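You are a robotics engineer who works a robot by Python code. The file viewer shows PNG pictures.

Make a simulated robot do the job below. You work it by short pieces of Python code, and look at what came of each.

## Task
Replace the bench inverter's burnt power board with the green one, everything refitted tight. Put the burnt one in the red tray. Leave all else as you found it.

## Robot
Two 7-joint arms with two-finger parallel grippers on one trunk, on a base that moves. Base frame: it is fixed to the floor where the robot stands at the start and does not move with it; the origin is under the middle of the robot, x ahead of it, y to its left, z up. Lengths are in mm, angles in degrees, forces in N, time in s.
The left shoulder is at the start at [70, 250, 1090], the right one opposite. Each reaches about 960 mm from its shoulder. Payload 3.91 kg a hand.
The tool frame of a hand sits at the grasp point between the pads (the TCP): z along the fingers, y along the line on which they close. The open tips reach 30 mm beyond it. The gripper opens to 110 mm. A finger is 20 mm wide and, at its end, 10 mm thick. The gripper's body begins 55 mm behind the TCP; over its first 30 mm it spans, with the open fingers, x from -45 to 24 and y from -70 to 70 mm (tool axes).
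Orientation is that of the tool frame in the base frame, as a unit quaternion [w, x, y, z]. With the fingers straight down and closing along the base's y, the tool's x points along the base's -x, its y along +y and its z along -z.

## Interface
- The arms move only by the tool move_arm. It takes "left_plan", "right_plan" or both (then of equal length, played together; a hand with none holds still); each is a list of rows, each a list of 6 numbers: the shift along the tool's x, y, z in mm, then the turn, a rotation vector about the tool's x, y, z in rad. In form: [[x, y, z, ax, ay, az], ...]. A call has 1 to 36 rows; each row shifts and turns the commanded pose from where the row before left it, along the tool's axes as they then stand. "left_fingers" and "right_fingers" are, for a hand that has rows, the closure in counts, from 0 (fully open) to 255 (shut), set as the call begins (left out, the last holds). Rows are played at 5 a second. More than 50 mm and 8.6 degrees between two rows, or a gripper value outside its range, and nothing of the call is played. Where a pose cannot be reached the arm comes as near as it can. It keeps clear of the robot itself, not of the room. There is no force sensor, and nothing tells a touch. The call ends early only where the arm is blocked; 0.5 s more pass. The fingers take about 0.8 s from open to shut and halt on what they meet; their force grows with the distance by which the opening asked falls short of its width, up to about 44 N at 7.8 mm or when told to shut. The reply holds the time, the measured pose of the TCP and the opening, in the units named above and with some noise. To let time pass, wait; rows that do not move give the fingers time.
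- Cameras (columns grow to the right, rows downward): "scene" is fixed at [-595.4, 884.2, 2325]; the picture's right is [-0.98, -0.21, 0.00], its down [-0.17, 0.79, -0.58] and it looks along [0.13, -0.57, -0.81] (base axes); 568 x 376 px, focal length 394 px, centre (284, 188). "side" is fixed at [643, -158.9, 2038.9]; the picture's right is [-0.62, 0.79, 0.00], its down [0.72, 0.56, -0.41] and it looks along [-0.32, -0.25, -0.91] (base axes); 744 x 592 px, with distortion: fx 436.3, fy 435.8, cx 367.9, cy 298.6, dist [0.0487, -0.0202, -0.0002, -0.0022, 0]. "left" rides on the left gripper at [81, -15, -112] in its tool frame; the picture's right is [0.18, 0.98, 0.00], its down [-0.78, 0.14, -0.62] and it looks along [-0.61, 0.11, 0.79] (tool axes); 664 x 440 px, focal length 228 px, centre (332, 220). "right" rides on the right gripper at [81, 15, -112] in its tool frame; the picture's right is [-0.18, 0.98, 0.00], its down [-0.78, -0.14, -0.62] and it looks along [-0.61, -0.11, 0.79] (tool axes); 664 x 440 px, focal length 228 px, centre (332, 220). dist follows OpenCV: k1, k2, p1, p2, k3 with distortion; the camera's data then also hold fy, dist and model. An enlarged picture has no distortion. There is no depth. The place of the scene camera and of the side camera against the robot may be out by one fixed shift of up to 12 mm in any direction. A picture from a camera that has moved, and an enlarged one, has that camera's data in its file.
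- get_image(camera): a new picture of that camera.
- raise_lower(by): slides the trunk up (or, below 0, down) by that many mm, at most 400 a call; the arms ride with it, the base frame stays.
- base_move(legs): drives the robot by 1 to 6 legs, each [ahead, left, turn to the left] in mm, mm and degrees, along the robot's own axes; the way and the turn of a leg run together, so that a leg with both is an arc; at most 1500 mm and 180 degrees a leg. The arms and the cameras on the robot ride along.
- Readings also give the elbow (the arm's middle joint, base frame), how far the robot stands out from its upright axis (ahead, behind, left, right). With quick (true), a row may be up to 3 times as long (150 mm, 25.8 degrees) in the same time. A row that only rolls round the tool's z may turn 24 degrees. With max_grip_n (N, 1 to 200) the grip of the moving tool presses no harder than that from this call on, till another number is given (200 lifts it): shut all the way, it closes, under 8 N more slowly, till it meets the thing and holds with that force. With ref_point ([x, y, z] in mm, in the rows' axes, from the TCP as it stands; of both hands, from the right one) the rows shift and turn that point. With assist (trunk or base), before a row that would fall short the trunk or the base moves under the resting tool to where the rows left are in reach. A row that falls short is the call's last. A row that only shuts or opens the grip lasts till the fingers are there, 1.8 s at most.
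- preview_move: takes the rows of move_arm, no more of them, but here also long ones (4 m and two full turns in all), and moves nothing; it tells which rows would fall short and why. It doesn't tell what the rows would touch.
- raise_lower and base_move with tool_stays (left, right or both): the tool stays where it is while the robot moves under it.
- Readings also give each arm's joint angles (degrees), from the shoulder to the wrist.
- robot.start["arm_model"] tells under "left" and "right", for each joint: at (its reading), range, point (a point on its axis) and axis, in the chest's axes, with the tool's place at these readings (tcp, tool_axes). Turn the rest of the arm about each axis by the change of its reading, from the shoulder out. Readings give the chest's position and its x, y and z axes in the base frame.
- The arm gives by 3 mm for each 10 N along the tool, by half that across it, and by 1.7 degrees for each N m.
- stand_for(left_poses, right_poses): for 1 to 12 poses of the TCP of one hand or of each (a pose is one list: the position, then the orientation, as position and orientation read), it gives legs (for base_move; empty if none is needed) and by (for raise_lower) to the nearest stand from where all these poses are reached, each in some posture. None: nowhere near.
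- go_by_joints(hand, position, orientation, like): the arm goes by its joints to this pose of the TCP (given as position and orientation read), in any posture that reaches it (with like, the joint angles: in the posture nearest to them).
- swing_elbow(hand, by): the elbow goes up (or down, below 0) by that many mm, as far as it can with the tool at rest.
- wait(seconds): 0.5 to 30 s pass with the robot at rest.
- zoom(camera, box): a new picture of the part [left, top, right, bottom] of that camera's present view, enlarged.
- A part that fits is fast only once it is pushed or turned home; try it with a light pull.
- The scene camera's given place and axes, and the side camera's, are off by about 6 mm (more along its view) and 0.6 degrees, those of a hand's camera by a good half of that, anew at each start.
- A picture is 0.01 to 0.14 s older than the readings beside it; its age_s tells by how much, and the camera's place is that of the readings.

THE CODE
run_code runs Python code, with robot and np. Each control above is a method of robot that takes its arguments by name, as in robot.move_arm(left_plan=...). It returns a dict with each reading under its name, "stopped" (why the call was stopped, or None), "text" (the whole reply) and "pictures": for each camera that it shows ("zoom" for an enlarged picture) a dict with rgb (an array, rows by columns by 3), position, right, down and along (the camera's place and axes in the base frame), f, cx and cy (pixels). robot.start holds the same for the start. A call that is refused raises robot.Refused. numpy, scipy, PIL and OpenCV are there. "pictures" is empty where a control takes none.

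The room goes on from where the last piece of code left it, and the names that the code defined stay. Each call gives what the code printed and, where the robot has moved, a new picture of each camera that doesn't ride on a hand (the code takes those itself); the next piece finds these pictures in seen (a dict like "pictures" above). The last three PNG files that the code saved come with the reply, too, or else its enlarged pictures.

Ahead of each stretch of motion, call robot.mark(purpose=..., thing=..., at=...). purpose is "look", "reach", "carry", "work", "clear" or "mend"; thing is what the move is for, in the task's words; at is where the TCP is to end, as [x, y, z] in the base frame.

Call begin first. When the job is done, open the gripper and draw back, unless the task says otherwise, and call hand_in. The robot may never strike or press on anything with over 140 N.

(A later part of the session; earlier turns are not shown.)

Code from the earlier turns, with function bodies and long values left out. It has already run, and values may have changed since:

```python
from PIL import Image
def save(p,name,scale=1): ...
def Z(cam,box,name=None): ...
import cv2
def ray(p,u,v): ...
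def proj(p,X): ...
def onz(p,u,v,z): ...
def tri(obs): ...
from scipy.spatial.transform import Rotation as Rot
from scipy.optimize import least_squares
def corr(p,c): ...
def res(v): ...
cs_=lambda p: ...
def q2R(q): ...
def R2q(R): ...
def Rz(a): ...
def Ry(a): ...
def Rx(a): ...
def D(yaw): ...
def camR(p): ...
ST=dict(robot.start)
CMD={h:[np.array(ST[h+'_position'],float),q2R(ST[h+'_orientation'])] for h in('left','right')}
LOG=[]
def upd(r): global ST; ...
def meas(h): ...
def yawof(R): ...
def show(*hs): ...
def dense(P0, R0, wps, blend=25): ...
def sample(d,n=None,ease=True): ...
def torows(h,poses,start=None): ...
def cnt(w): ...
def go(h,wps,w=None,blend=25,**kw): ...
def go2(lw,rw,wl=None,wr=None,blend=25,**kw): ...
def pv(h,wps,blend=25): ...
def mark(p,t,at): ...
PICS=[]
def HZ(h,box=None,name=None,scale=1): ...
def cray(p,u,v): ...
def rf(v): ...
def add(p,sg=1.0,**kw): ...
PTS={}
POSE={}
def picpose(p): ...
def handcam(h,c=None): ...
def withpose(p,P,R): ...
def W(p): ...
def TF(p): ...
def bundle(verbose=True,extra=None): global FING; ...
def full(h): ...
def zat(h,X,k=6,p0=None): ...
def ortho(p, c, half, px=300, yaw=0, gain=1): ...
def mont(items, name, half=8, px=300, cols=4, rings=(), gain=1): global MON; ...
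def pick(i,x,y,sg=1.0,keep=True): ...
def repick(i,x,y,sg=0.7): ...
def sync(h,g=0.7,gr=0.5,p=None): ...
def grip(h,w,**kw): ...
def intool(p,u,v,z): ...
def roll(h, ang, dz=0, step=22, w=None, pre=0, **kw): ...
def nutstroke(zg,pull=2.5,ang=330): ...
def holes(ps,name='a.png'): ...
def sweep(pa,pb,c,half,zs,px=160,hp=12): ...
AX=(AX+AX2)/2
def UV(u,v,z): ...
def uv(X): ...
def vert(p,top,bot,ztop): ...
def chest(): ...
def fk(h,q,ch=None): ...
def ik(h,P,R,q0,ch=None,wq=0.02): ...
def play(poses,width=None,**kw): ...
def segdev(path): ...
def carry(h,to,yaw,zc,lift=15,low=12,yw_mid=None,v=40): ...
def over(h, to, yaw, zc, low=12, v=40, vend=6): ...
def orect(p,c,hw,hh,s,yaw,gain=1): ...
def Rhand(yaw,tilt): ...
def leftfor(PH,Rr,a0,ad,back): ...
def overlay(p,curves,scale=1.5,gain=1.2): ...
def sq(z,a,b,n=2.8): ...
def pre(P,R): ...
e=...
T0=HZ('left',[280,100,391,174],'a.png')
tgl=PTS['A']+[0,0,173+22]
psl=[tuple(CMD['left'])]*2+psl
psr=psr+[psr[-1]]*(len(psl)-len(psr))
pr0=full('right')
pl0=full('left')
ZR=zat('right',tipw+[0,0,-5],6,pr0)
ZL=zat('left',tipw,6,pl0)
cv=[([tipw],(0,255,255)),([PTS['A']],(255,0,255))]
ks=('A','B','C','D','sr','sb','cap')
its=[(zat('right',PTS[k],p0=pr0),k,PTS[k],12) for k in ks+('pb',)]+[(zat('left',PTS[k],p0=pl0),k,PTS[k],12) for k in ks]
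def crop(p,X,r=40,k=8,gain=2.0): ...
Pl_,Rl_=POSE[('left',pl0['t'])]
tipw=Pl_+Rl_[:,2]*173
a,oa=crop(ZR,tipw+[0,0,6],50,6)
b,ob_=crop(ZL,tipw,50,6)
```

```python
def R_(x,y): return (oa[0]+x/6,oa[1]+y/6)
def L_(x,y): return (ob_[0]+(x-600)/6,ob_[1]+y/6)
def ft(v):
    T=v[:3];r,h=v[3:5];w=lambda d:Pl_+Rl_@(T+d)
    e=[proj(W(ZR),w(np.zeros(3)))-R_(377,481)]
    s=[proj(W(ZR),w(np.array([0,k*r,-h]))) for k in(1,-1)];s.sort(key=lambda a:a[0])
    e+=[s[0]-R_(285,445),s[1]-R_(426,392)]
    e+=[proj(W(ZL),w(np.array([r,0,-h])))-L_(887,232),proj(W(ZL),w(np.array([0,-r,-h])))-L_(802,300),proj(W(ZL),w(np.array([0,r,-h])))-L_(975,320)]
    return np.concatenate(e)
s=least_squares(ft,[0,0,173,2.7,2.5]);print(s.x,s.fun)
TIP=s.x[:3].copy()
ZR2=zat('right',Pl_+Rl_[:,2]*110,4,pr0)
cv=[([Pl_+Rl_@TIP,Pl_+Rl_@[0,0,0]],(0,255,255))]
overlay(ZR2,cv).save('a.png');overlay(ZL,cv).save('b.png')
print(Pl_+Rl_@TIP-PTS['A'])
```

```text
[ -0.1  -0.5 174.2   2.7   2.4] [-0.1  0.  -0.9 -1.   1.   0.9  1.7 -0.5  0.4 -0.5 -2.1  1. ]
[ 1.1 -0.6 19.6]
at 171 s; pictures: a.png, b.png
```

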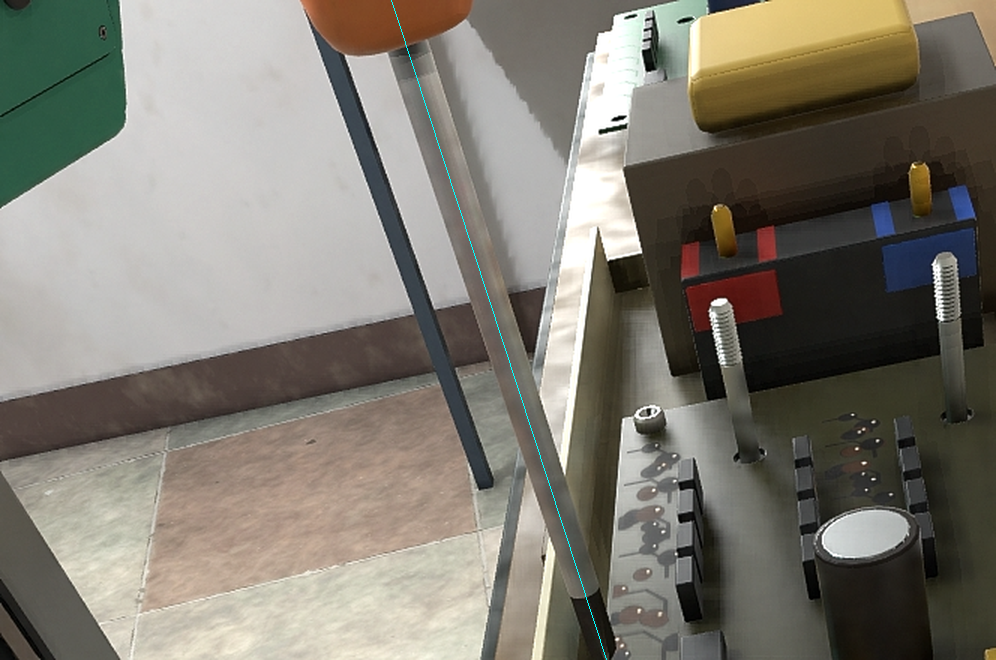

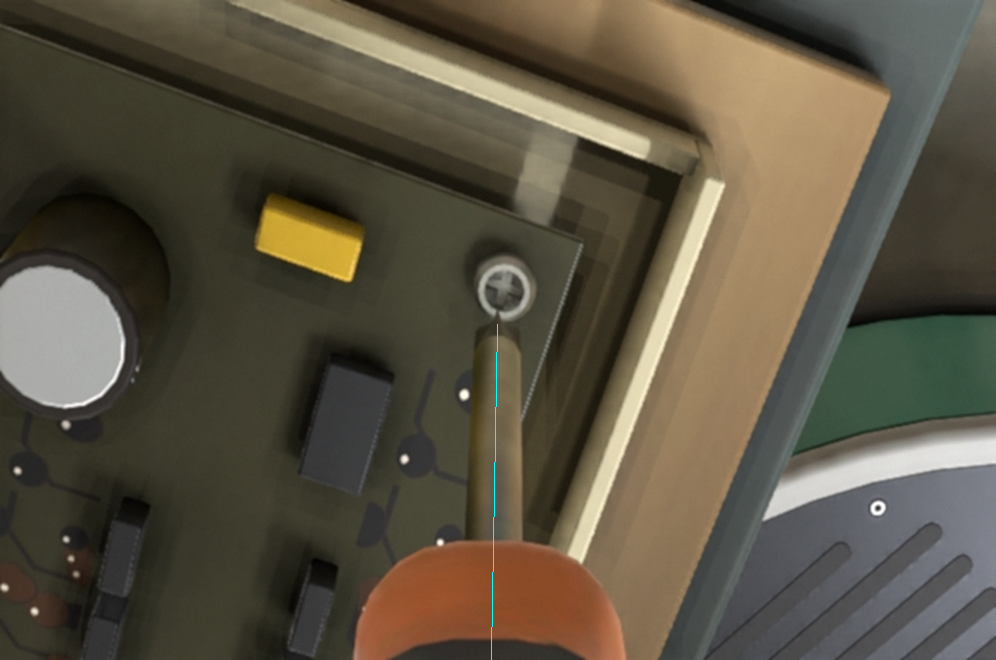

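```python
def tcp(X,R): return np.array(X,float)-R@TIP
def tipof(P,R): return P+R@TIP
def tipmeas(p=None):
    p=p or full('left');return tipof(*(POSE.get(('left',p['t'])) or picpose(p)))
def tsync(est,g=1.0):
    CMD['left'][0]=CMD['left'][0]+g*(est-tipof(*CMD['left']))
RPOSE=POSE[('right',pr0['t'])]
def RZ(X,k=6):
    p=zat('right',X,k,pr0);POSE[('right',p['t'])]=RPOSE;return p
def views(X,name='a.png',extra=()):
    a=RZ(X);b=zat('left',X,6)
    ia,_=crop(a,X+[0,0,3],50,5,1.4);ib,_=crop(b,X,50,5,1.4)
    Image.fromarray(np.hstack(list(extra)+[ia,ib])).save(name);return a,b,ia
sync('left',1,0.7);tsync(tipmeas(pl0))
SA=PTS['A'].copy();Y0=AX+90
mark('reach','screw at the near right corner',tcp(SA,D(Y0)))
go('left',[(tcp(SA+[0,0,8],D(Y0)),D(Y0),8),(tcp(SA+[0,0,1.5],D(Y0)),None,5)],blend=0);show('left')
print(tipmeas()-SA)
va,vb,_=views(SA)
```

```text
left t 172.4 P [ 562.  -375.1 1046.7] dP [-0.9 -1.  -0.8] dR [0.09, -0.24, 0.04] yaw 96.2 w 28.8 q [102.9, -9.2, -83.4, 72.1, 100.4, -98.0, -160.9] elb [620.9, -8.8, 1183.9]
[-0.3 -1.   1.3]
at 172 s; pictures: scene, side, a.png
```

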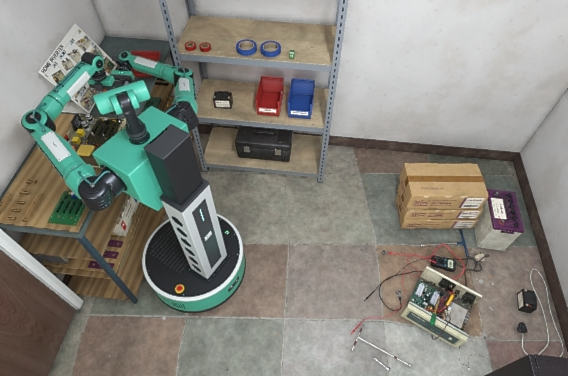

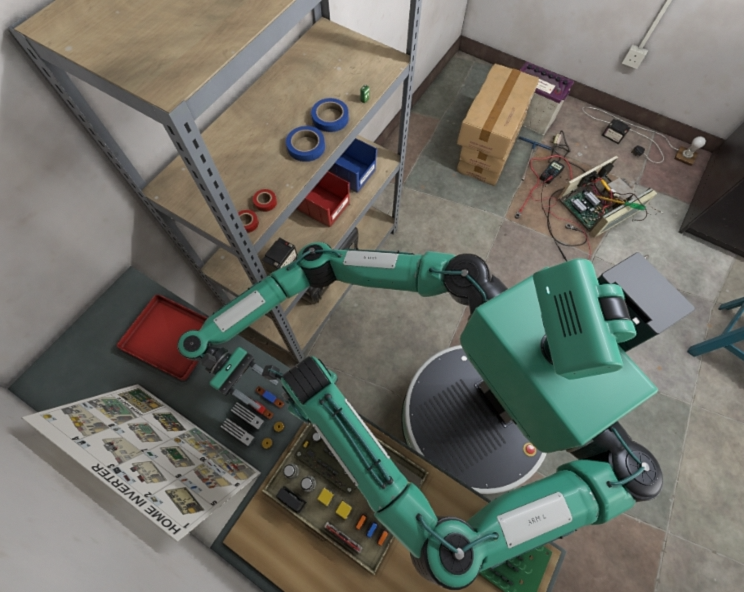

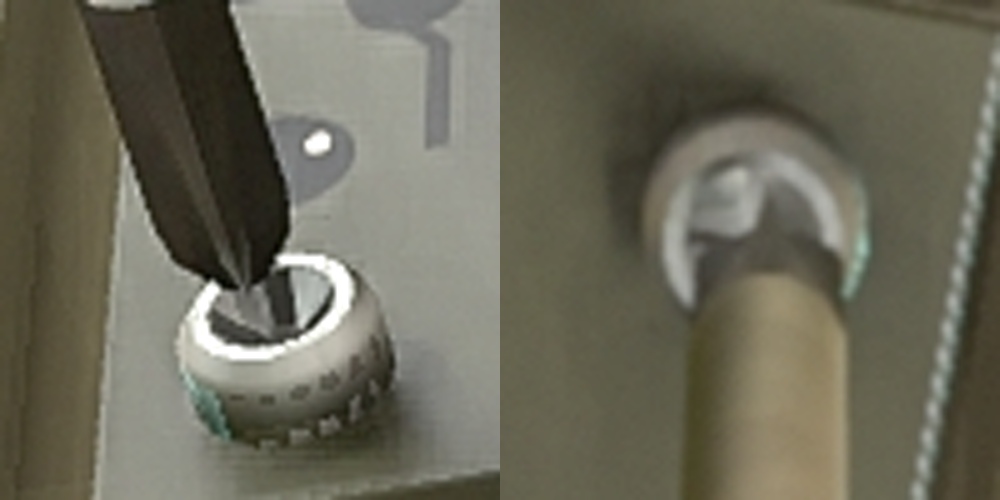

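```python
tsync(SA+[-0.6,-0.8,1.3])
mark('work','screw at the near right corner',tcp(SA-[0,0,3],D(Y0)))
go('left',[(tcp(SA+[0,0,-6],D(Y0)),None,3)],blend=0);show('left')
print(tipmeas()-SA)
va2,vb2,ia2=views(SA)
```

```text
left t 173.3 P [ 562.7 -372.5 1042.4] dP [-0.2  1.6  2.4] dR [-0.08, -0.09, 0.2] yaw 96.3 w 28.8 q [102.3, -8.8, -83.5, 72.7, 100.0, -97.6, -160.7] elb [623.3, -6.5, 1181.3]
[-0.1  0.6 -3.1]
at 173 s; pictures: scene, side, a.png
```

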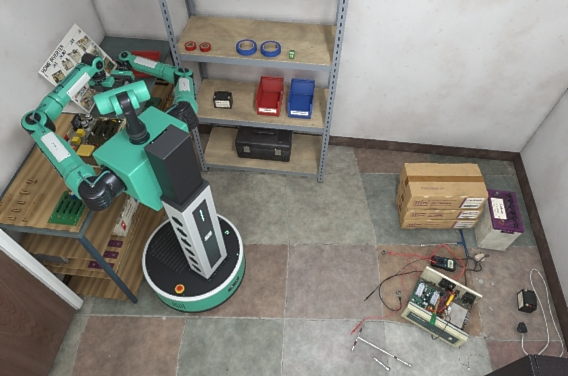

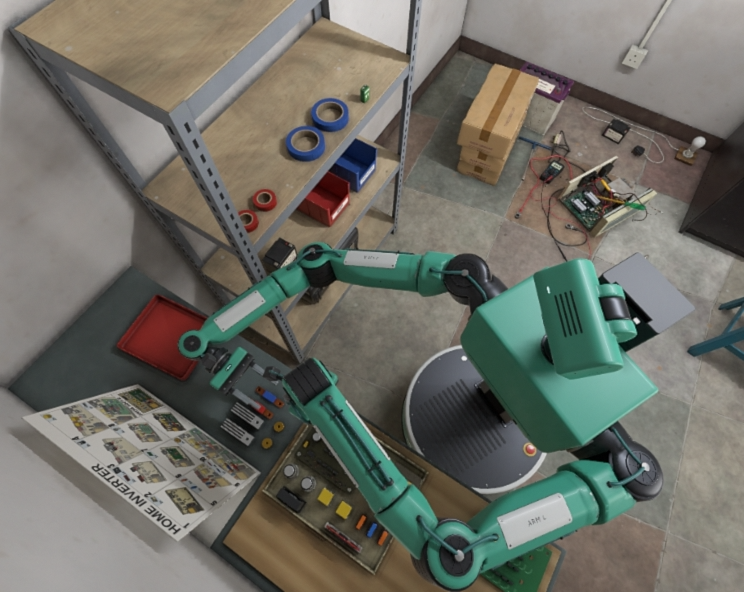

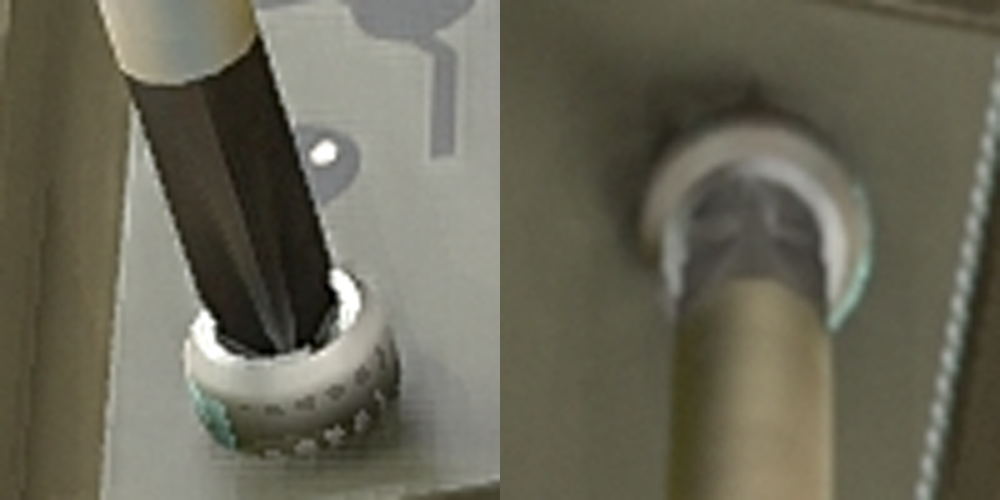

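```python
def spin(ang,X1=None,step=21,pre=(),post=()):
    # roll about the vertical through the tip; X1: where the tip is commanded at the end
    P,R=CMD['left'];ps=[]
    for X in pre: ps.append((tcp(X,R),R))
    X0=np.array(pre[-1]) if len(pre) else tipof(P,R);X1=X0 if X1 is None else np.array(X1)
    n=int(np.ceil(abs(ang)/step))
    for t in np.arange(1,n+1)/n:
        Rn=R@Rz(-ang*t);ps.append((tcp(X0+(X1-X0)*t,Rn),Rn))
    for X in post: ps.append((tcp(X,Rn),Rn))
    return ps
mark('work','screw at the near right corner',CMD['left'][0])
play({'left':spin(60,SA+[0,0,-5.9],step=12)});show('left');print(tipmeas()-SA)
_,_,i1=views(SA,'a.png')
play({'left':spin(264,SA+[0,0,-5.1])});show('left');print(tipmeas()-SA)
_,_,i2=views(SA,'b.png')
```

```text
left t 174.8 P [ 562.3 -374.6 1042.8] dP [-1.  -0.1  2.7] dR [0.14, 0.09, -0.03] yaw 156.1 w 28.8 q [104.7, -8.9, -86.8, 72.2, 103.4, -95.2, -101.6] elb [621.1, -7.4, 1200.5]
[-0.9  0.3 -3.1]
left t 178.1 P [ 564.2 -373.6 1043.2] dP [1.3 0.1 2.3] dR [-0.2, -0.11, 0.55] yaw 60.7 w 28.8 q [125.9, -12.3, -113.8, 72.8, 134.2, -75.1, 152.2] elb [553.2, -6.5, 1316.6]
[ 1.  -0.7 -2.2]
at 178 s; pictures: scene, side, a.png, b.png
```

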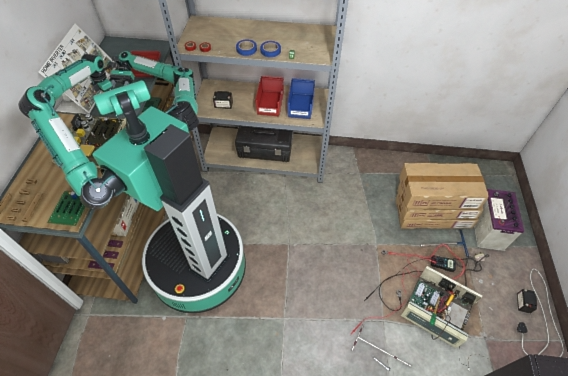

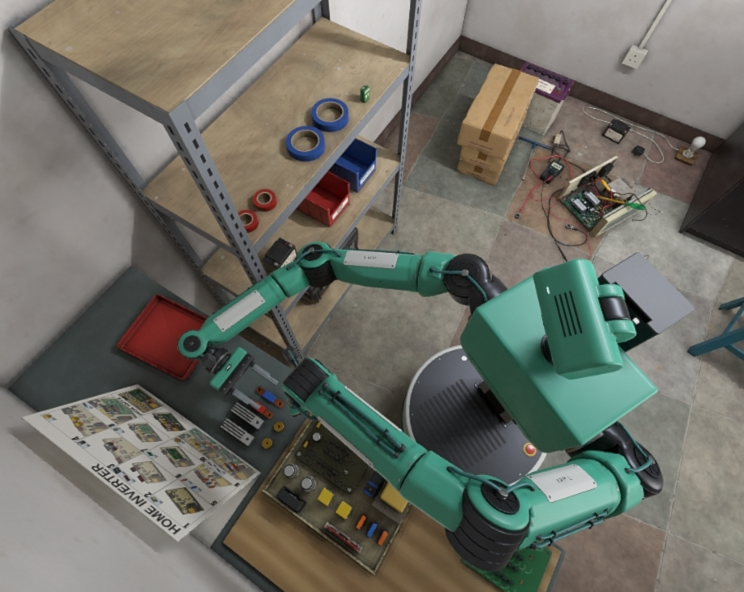

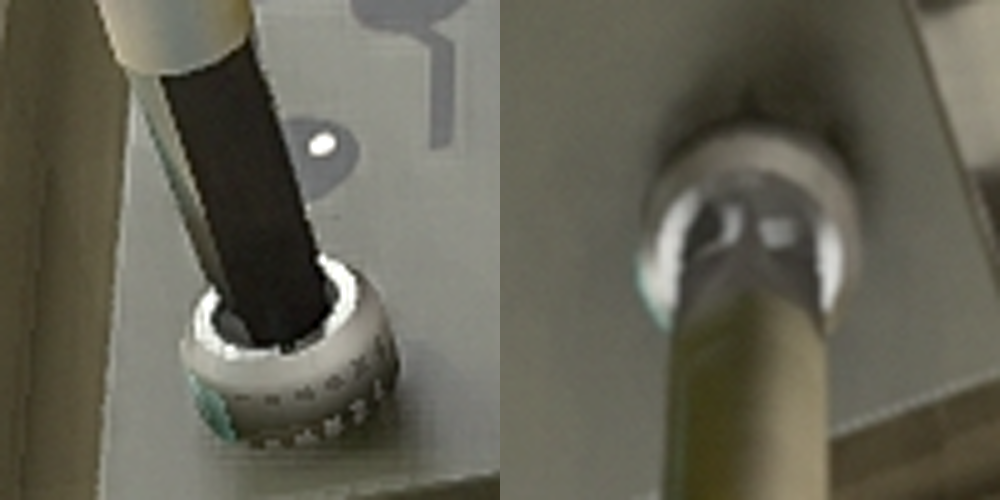

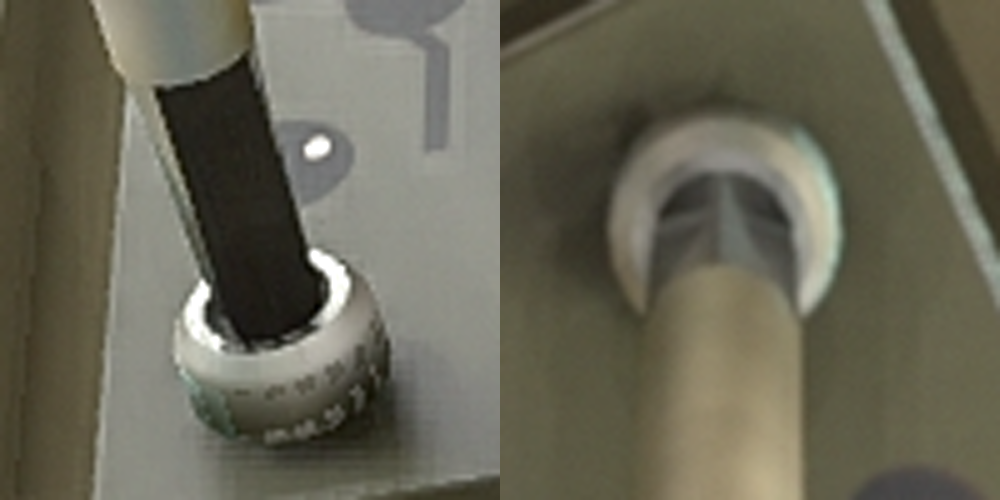

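```python
H=SA+[0,0,0.6]
play({'left':spin(-270,None,step=23,pre=[H+[0,0,-1.5],H+[0,0,3]],post=[H+[0,0,1.5]])});show('left');print(tipmeas()-H)
va,vb,_=views(SA,'a.png')
mont([(va,'A',H,7),(vb,'A',H,7)],'b.png')
```

```text
left t 181.6 P [ 564.  -373.8 1048.1] dP [ 0.8  0.6 -0. ] dR [0.11, -0.03, 0.33] yaw 150.5 w 28.8 q [105.1, -8.9, -86.0, 71.9, 103.5, -96.1, -107.3] elb [620.5, -7.2, 1197.3]
[0.7 0.3 2.2]
at 182 s; pictures: scene, side, a.png, b.png
```

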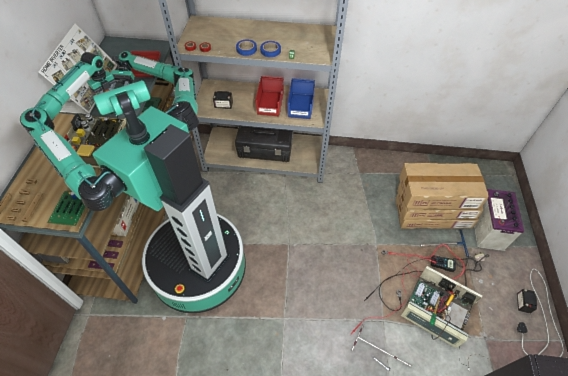

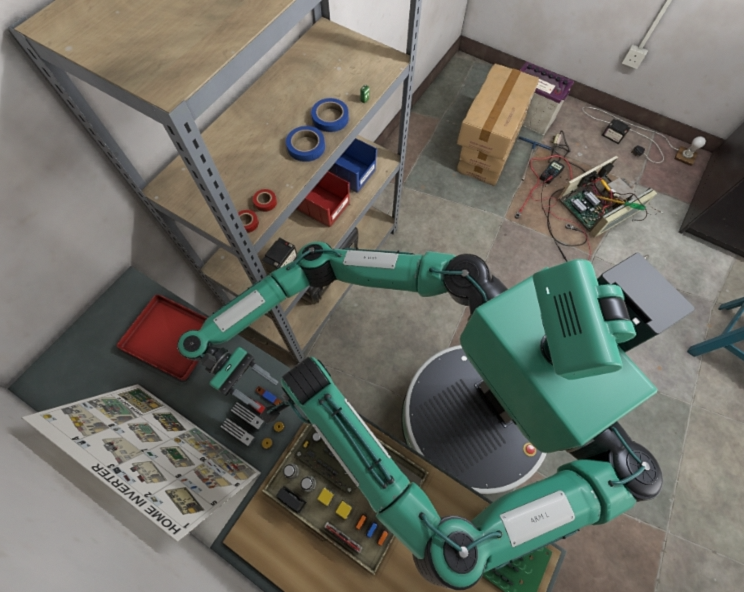

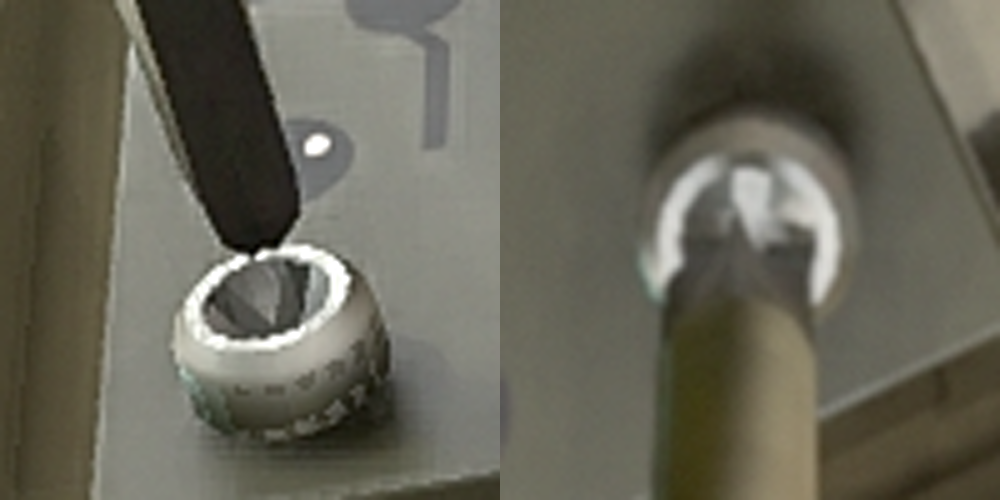

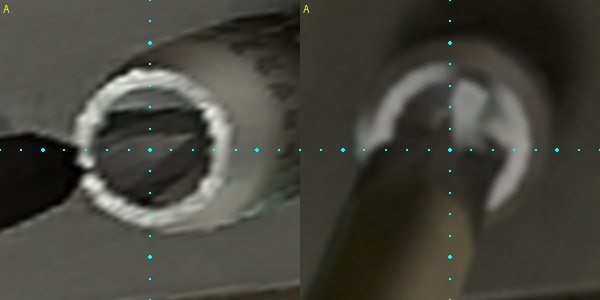

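```python
PITCH=0.7
def stroke(S,turned,ang,back=0,press=5.8,lift=3.0):
    # S: head's top when tight; turned: degrees out so far
    H=S+[0,0,turned/360*PITCH];H1=S+[0,0,(turned+ang)/360*PITCH];c=list(CMD['left']);ps=[]
    if back:
        ps+=spin(-back,H+[0,0,2],step=23);CMD['left']=list(ps[-1])
    ps+=spin(ang,H1-[0,0,press],pre=[H+[0,0,-1.5],H-[0,0,press]],post=[H1-[0,0,1.5],H1+[0,0,lift]] if lift else ())
    CMD['left']=c
    play({'left':ps});return turned+ang
tsync(tipof(*CMD['left'])+[0.3,0.2,0.3])
turned=stroke(SA,324,246);show('left');print(tipmeas()-SA)
va,vb,i3=views(SA,'a.png')
```

```text
left t 185.3 P [ 564.  -372.6 1050.4] dP [0.9 1.  0.3] dR [-0.18, -0.18, 0.13] yaw 36.3 w 28.8 q [122.5, -10.7, -108.3, 72.5, 128.1, -79.0, 130.6] elb [567.5, -1.3, 1298.6]
[0.5 0.2 4.2]
at 185 s; pictures: scene, side, a.png
```

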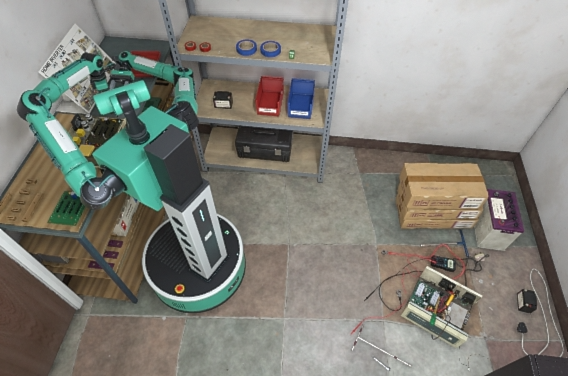

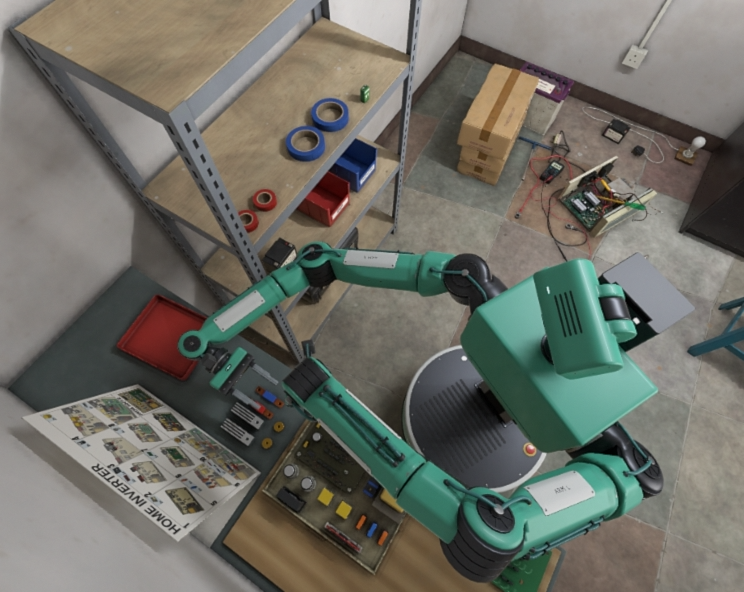

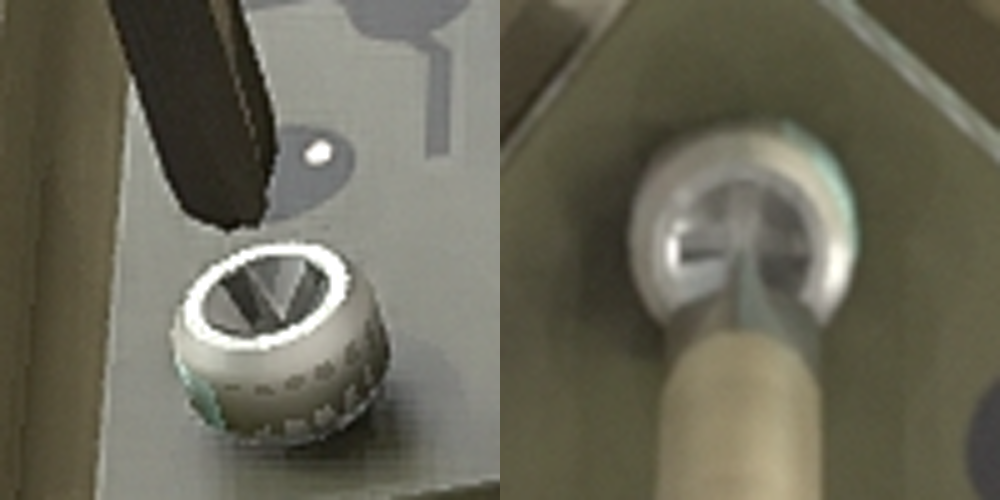

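```python
def headshift(p_ref,p_new,Xref,Xbg):
    # how far the head moved against the board, in mm of height
    def sh(X,r,s):
        u,v=np.round(proj(W(p_ref),X)).astype(int);t=cv2.GaussianBlur(p_ref['rgb'][v-r[0]:v+r[1],u-r[2]:u+r[2]].astype(np.float32).mean(2),(0,0),.8)
        g=cv2.GaussianBlur(p_new['rgb'].astype(np.float32).mean(2),(0,0),.8)
        du,dv=int(round(p_new['cx']-p_ref['cx'])),int(round(p_new['cy']-p_ref['cy']))
        v0,u0=max(0,v+dv-r[0]-s),max(0,u+du-r[2]-s)
        m=cv2.matchTemplate(g[v0:v+dv+r[1]+s,u0:u+du+r[2]+s],t,cv2.TM_CCOEFF_NORMED);m=cv2.resize(m,None,fx=5,fy=5,interpolation=cv2.INTER_CUBIC)
        _,mx,_,l=cv2.minMaxLoc(m);return np.array([u0+(l[0]-2)/5-(u-r[2])-(p_new['cx']-p_ref['cx']),v0+(l[1]-2)/5-(v-r[0])-(p_new['cy']-p_ref['cy'])]),mx
    a,ma=sh(Xref+[0,0,-1],(3,17,22),35);b,mb=sh(Xbg,(35,35,35),10)
    e=proj(W(p_ref),Xref+[0,0,1])-proj(W(p_ref),Xref)
    return round(float((a-b)@e/(e@e)),2),round(ma,2),round(mb,2)
refA=ZR;BG={'A':UV(-5,-112,872)}
print(headshift(ZR,va,SA,BG['A']))
ims=[i3]
for i in range(3):
    turned=stroke(SA,turned,270,back=270)
    va,vb,im=views(SA,'a.png');ims.append(im)
    hs=headshift(ZR,va,SA,BG['A']);print(turned,turned/360*PITCH,hs,tipmeas()-SA)
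    if abs(hs[0]-turned/360*PITCH)>0.45 or hs[1]<0.6: break
Image.fromarray(np.hstack(ims)).resize((350*len(ims),350)).save('b.png')
```

```text
(1.04, 0.92, 1.0)
840 1.6333333333333333 (1.57, 0.92, 1.0) [-0.5  1.   3.7]
1110 2.158333333333333 (2.23, 0.89, 1.0) [-0.7  1.1  3.1]
1380 2.683333333333333 (2.81, 0.89, 1.0) [-1.4  2.   2. ]
at 204 s; pictures: scene, side, a.png, b.png
```

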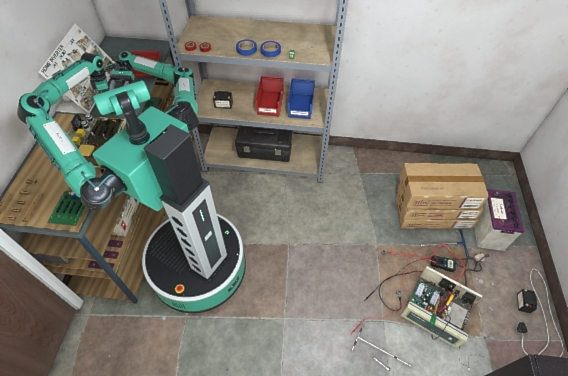

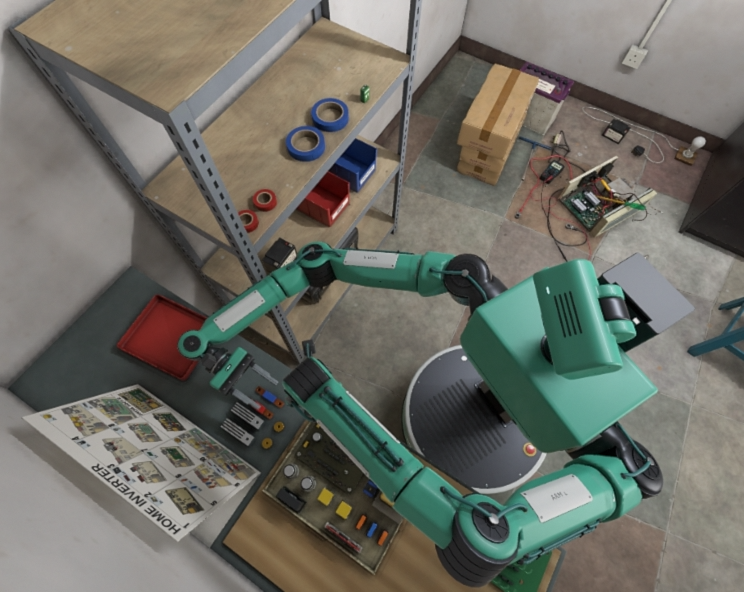

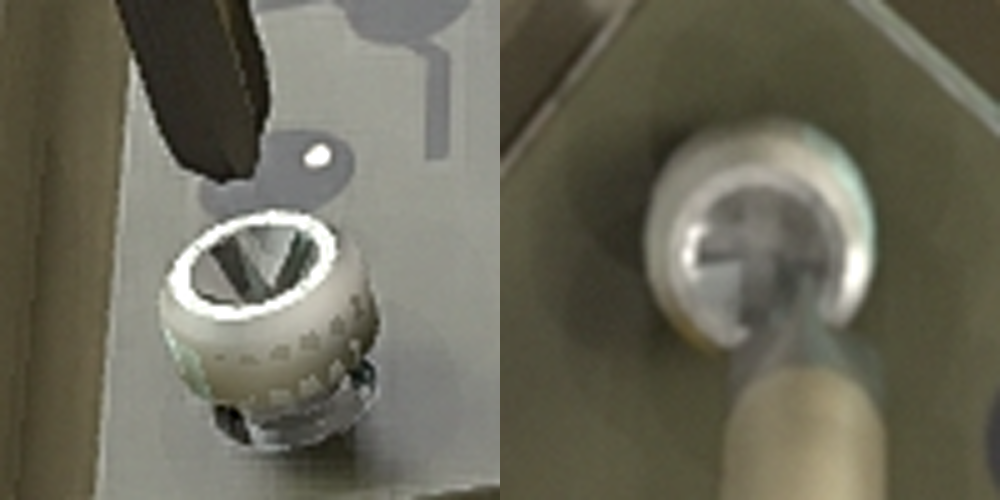

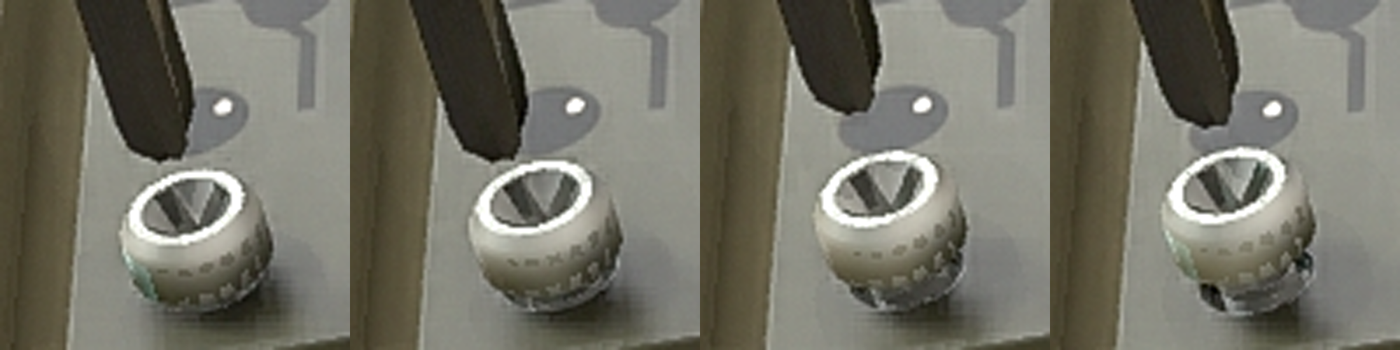

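```python
show('left')
for l in LOG[-5:]: print(l['time_s'],l['left_position'],l['left_gripper_width'],l['chest position'],l['trunk travel left (down, up)'])
T2=HZ('left',[280,100,391,174]);T3=HZ('left',[260,140,410,260])
Image.fromarray(np.hstack([T0['rgb'],T2['rgb']])).save('a.png');save(T3,'b.png')
```

```text
left t 203.9 P [ 561.9 -371.6 1047.8] dP [-1.2  2.  -3.9] dR [-0.11, -0.04, 0.09] yaw 36.2 w 28.8 q [120.0, -9.9, -105.0, 72.7, 124.4, -81.3, 132.3] elb [578.3, 0.1, 1285.8]
181.6 [564.0, -373.8, 1048.1] 28.8 [142.2, -14.1, 1094.1] [-530.0, 410.0]
185.3 [564.0, -372.6, 1050.4] 28.8 [143.2, -14.3, 1095.3] [-530.0, 410.0]
191.5 [563.1, -372.7, 1049.6] 28.8 [142.0, -14.1, 1093.7] [-530.0, 410.0]
197.7 [563.9, -372.2, 1048.8] 28.8 [143.2, -14.9, 1093.5] [-530.0, 410.0]
203.9 [561.9, -371.6, 1047.8] 28.8 [142.6, -14.6, 1094.3] [-530.0, 410.0]
at 204 s; pictures: a.png, b.png
```

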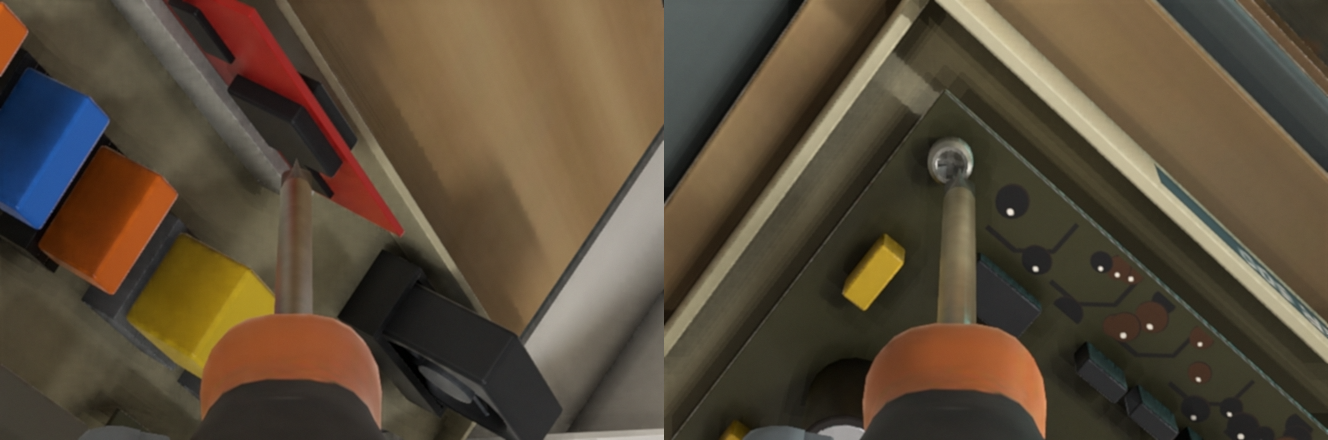

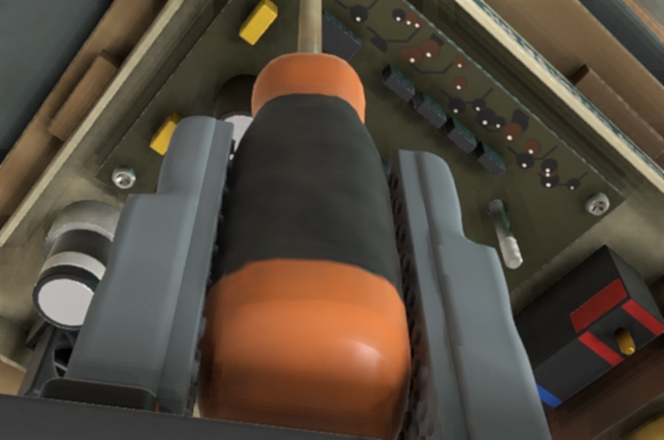

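```python
def handle_edge(p):
    a=p['rgb'].astype(np.float32);m=(a[...,0]>1.55*a[...,1])&(a[...,0]>90)&(a[...,1]>a[...,2])
    m=cv2.morphologyEx(m.astype(np.uint8),cv2.MORPH_OPEN,np.ones((7,7),np.uint8))
    n,lab,st,_=cv2.connectedComponentsWithStats(m)
    u,v=np.round(proj(TF(p),[8,0,64])).astype(int)
    if v>=a.shape[0]: v=a.shape[0]-1
    k=lab[v,u]
    if k==0: return None
    mk=lab==k;cols=np.arange(u-25,u+25);top=np.array([np.argmax(mk[:,c]) for c in cols]).mean()
    rows=np.arange(int(top)+25,min(int(top)+45,a.shape[0]));cen=np.mean([np.nonzero(mk[r])[0].mean() for r in rows if mk[r].any()]) if len(rows) else np.nan
    return (top-p['cy'])/p['f']*1366,(cen-p['cx'])/p['f']*1366
for p in PICS:
    if p['cam']=='left' and p['t']>163 and p['f']>1300: print(p['t'],handle_edge(p))
e=(proj(TF(T2),[12.5,0,66])-proj(TF(T2),[12.5,0,67]));print(e)
# does the tool round its rows? ask the preview for a path made of tiny steps
print(robot.preview_move(left_plan=[[0.04,0.04,0.04,0.0004,0,0]]*30))
```

```text
164.6 (np.float64(-399.99684644857064), np.float64(-24.130452402004092))
171.1 (np.float64(-400.0169761273209), np.float64(-22.369105511346856))
171.1 (np.float64(-399.95658709106976), np.float64(-22.167808723843184))
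171.1 (np.float64(-67.99805481874448), np.float64(-27.8041187739463))
Traceback (most recent call last):
  File "code74", line 14, in <module>
    if p['cam']=='left' and p['t']>163 and p['f']>1300: print(p['t'],handle_edge(p))
                                                                     ~~~~~~~~~~~^^^
  File "code74", line 8, in handle_edge
    k=lab[v,u]
      ~~~^^^^^
IndexError: index 874 is out of bounds for axis 1 with size 664
at 204 s; pictures: none, as the robot has not moved
```

```python
for p in PICS:
    if p['cam']=='left' and p['t']>163 and p['f']>1300:
        u,v=proj(TF(p),[8,0,64])
        if 100<u<560 and 100<v<470: print(p['t'],np.array(handle_edge(p)))
e=(proj(TF(T2),[12.5,0,66])-proj(TF(T2),[12.5,0,67]));print(e)
# replay one stroke with rows rounded to 0.1 mm / 0.001 rad
c=list(CMD['left']);H=SA+[0,0,2.7];ps=spin(-270,H+[0,0,2],step=23);CMD['left']=list(ps[-1]);H1=H+[0,0,.525]
ps+=spin(270,H1-[0,0,5.8],pre=[H+[0,0,-1.5],H-[0,0,5.8]],post=[H1-[0,0,1.5],H1+[0,0,3]]);CMD['left']=c
rows=np.array(torows('left',ps))
for dp,da in((1,3),(2,3),(1,4),(0,3)):
    P,R=[x.copy() for x in c]
    for r in rows: P=P+R@np.round(r[:3],dp);R=R@Rot.from_rotvec(np.round(r[3:],da)).as_matrix()
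    print(dp,da,(P-ps[-1][0]).round(2).tolist(),np.degrees(Rot.from_matrix(R@ps[-1][1].T).as_rotvec()).round(2).tolist())
print(np.round(rows[[0,1,12,13,14,15,-1]],3).tolist())
```

```text
164.6 [-400.   -24.1]
171.1 [-400.   -22.4]
171.1 [-400.   -22.2]
172.4 [-399.8  -23.6]
173.3 [-399.9  -23.9]
174.8 [-401.2  -21.5]
178.1 [-399.3  -23. ]
181.6 [-400.9  -21.7]
185.3 [-399.7  -20.1]
191.5 [-398.8  -20.1]
197.7 [-389.1  -18.9]
203.9 [-388.9  -20.3]
203.9 [-388.8  -20.4]
[-0.   2.8]
1 3 [-0.08, 0.15, -0.74] [-0.0, -0.0, -0.57]
2 3 [-0.01, 0.02, 0.02] [-0.0, -0.0, -0.57]
1 4 [-0.08, 0.15, -0.74] [0.0, 0.0, 0.01]
0 3 [0.0, 0.0, -0.54] [-0.0, -0.0, -0.57]
[[-0.21, -0.019, 0.082, -0.0, 0.0, 0.393], [-0.21, -0.019, 0.082, 0.0, -0.0, 0.393], [-0.0, -0.0, 3.5, 0.0, 0.0, 0.0], [-0.0, -0.0, 4.3, 0.0, 0.0, 0.0], [0.187, -0.055, -0.04, -0.0, 0.0, -0.362], [0.187, -0.055, -0.04, 0.0, -0.0, -0.362], [0.0, -0.0, -4.5, 0.0, 0.0, 0.0]]
at 204 s; pictures: none, as the robot has not moved
```

```python
def torows(h,poses,start=None):
    P,R=start or CMD[h];rows=[]
    for P1,R1 in poses:
        d=np.round(R.T@(P1-P),1);a=np.round(Rot.from_matrix(R.T@R1).as_rotvec(),4)
        rows.append([float(x) for x in np.r_[d,a]]);P=P+R@d;R=R@Rot.from_rotvec(a).as_matrix()
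    return rows
TIP0=TIP.copy()
def track(g=0.75):
    global TIP
    p=HZ('left',[280,100,391,174]);he=handle_edge(p)
    TIP=TIP0+[0,0,-(he[0]+400)/2.85]
    m=tipmeas(p);d=m-tipof(*CMD['left']);tsync(m,g)
    print('slide %.1f'%(TIP0[2]-TIP[2]),'side %.1f'%he[1],'tip err',d)
track(0.9)
turned=stroke(SA,turned,270,back=270,press=5.5);track()
va,vb,im=views(SA,'a.png');print(turned,headshift(ZR,va,SA,BG['A']))
```

```text
slide 3.9 side -20.5 tip err [-1.4  2.  -3.7]
slide 3.9 side -20.7 tip err [1.  0.1 1.2]
1650 (3.32, 0.9, 1.0)
at 210 s; pictures: scene, side, a.png
```

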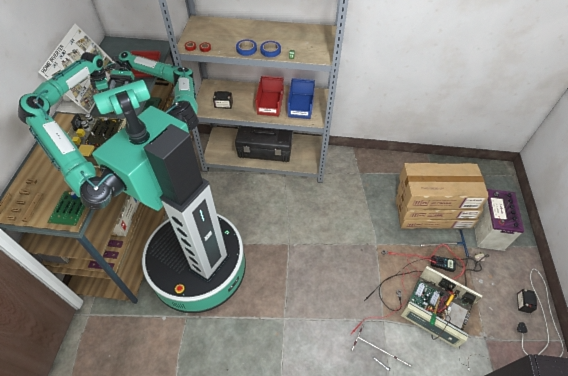

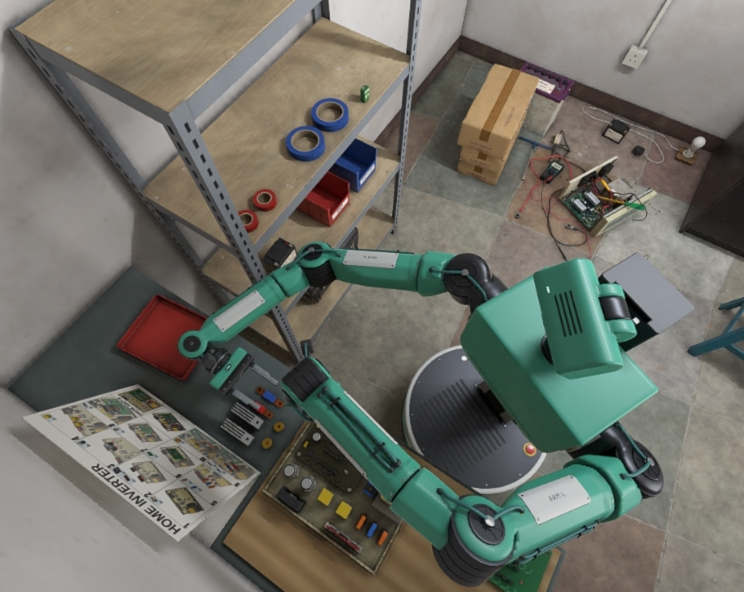

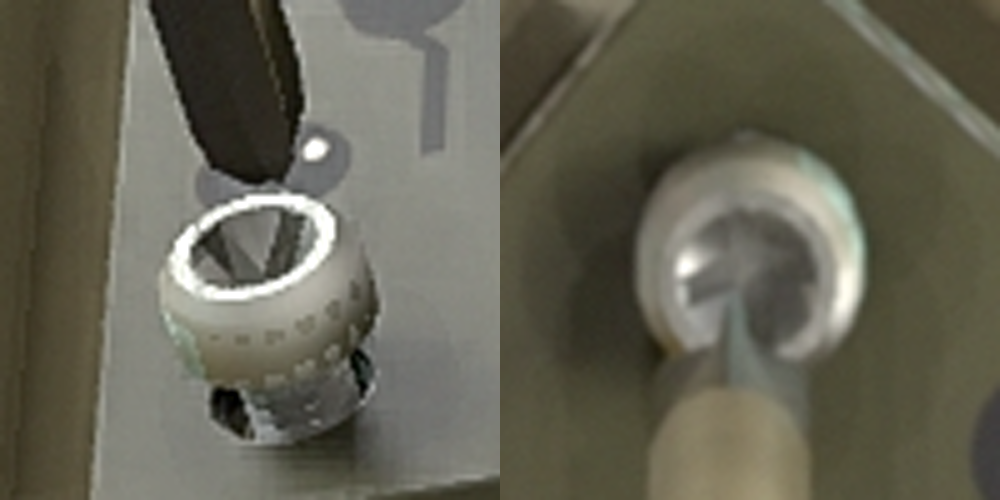

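```python
ims=[im];last=3.32
for i in range(3):
    turned=stroke(SA,turned,270,back=270,press=5.5);track()
    va,vb,im=views(SA+[0,0,3],'a.png');ims.append(im)
    hs=headshift(ZR,va,SA,BG['A']);print(turned,hs)
    if abs(hs[0]-last-0.54)>0.25 or hs[1]<0.6: break
    last=hs[0]
Image.fromarray(np.hstack(ims)).resize((350*len(ims),350)).save('b.png')
```

```text
slide 4.0 side -20.5 tip err [-1.6 -1.  -0.2]
1920 (3.14, 0.87, 1.0)
at 216 s; pictures: scene, side, a.png, b.png
```

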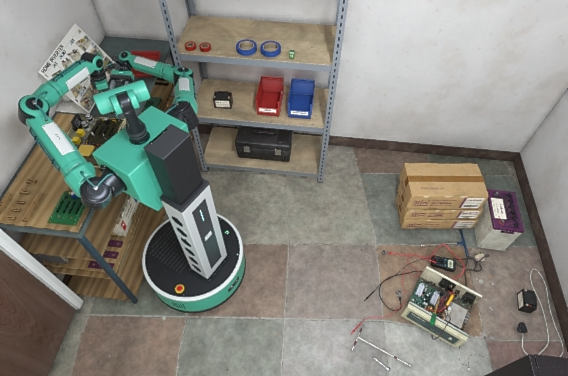

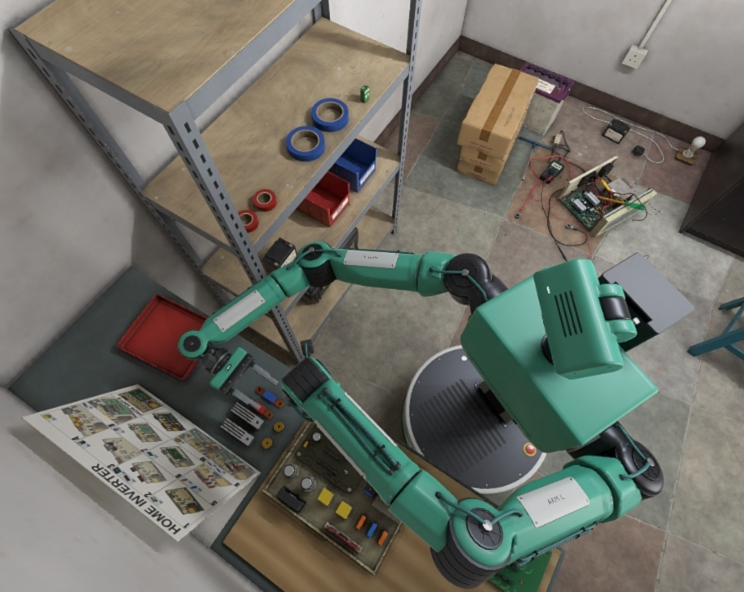

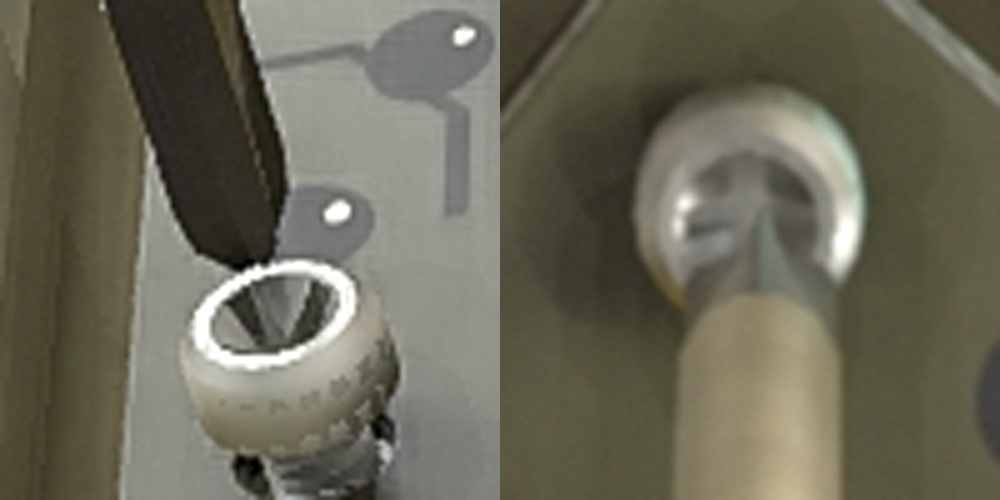

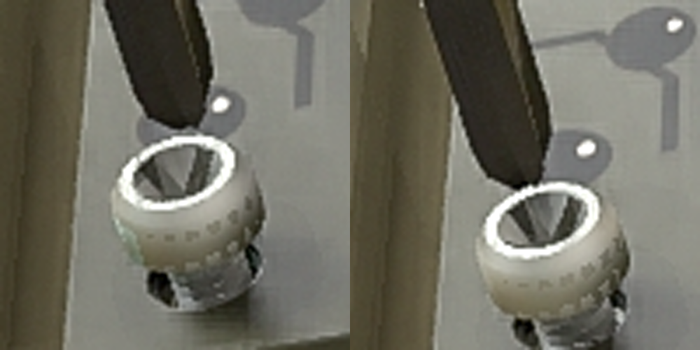

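```python
def hop(X,dyaw,zc=918,end=1.5,h0=None):
    # tip from here over to X at height zc, rolling by dyaw on the way
    P,R=CMD['left'];X0=tipof(P,R);X=np.array(X,float)
    wp=[(np.r_[X0[:2],zc-12],None),(np.r_[X0[:2]*.9+X[:2]*.1,zc],None),(np.r_[X0[:2]*.1+X[:2]*.9,zc],None),(np.r_[X[:2],zc-14],None),(X+[0,0,10],None)]
    Ps,_,_=dense(X0,np.eye(3),wp,8);s=np.r_[0,np.cumsum(np.linalg.norm(np.diff(Ps,axis=0),axis=1))]
    n=int(max(np.ceil(abs(dyaw)/7.6),np.ceil(s[-1]/30),4));t=np.arange(1,n+1)/n
    ps=[]
    for a in t:
        Xi=np.array([np.interp(a*s[-1],s,Ps[:,j]) for j in range(3)]);Rn=R@Rz(-dyaw*a);ps.append((tcp(Xi,Rn),Rn))
    Rn=D(yawof(Rn))
    ps+=[(tcp(X+[0,0,4.5],Rn),Rn),(tcp(X+[0,0,end],Rn),Rn)]
    return ps
SC_=PTS['C'].copy();SD_=PTS['D'].copy();SB_=PTS['B'].copy()
REF={'A':ZR};BG.update({'C':UV(62,-112,872),'D':UV(70,0,870),'B':UV(-15,0,870)})
for k in 'BCD': REF[k]=RZ(PTS[k])
print(yawof(CMD['left'][1]),ST['left_joint angles'])
dy=(AX+180)-(yawof(CMD['left'][1])+360)
ps=hop(SC_,dy);print(dy,len(ps))
print(robot.preview_move(left_plan=torows('left',ps))['text'])
mark('reach','screw at the far right corner',ps[-1][0])
play({'left':ps});show('left');track(0.8)
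va,vb,im=views(SC_,'a.png')
```

```text
36.12395032572899 [117.3, -9.7, -102.0, 72.1, 120.9, -83.6, 133.5]
-209.99999999999997 30
every row is in reach
left t 222.5 P [ 676.8 -362.3 1042.3] dP [ 1.8  0.1 -1.2] dR [-0.01, 0.23, -0.05] yaw -173.9 w 28.8 q [102.8, -6.5, -86.8, 58.8, 100.1, -97.9, -87.4] elb [631.0, 8.2, 1182.0]
slide 3.9 side -22.3 tip err [ 0.  -0.3 -0.2]
at 223 s; pictures: scene, side, a.png
```

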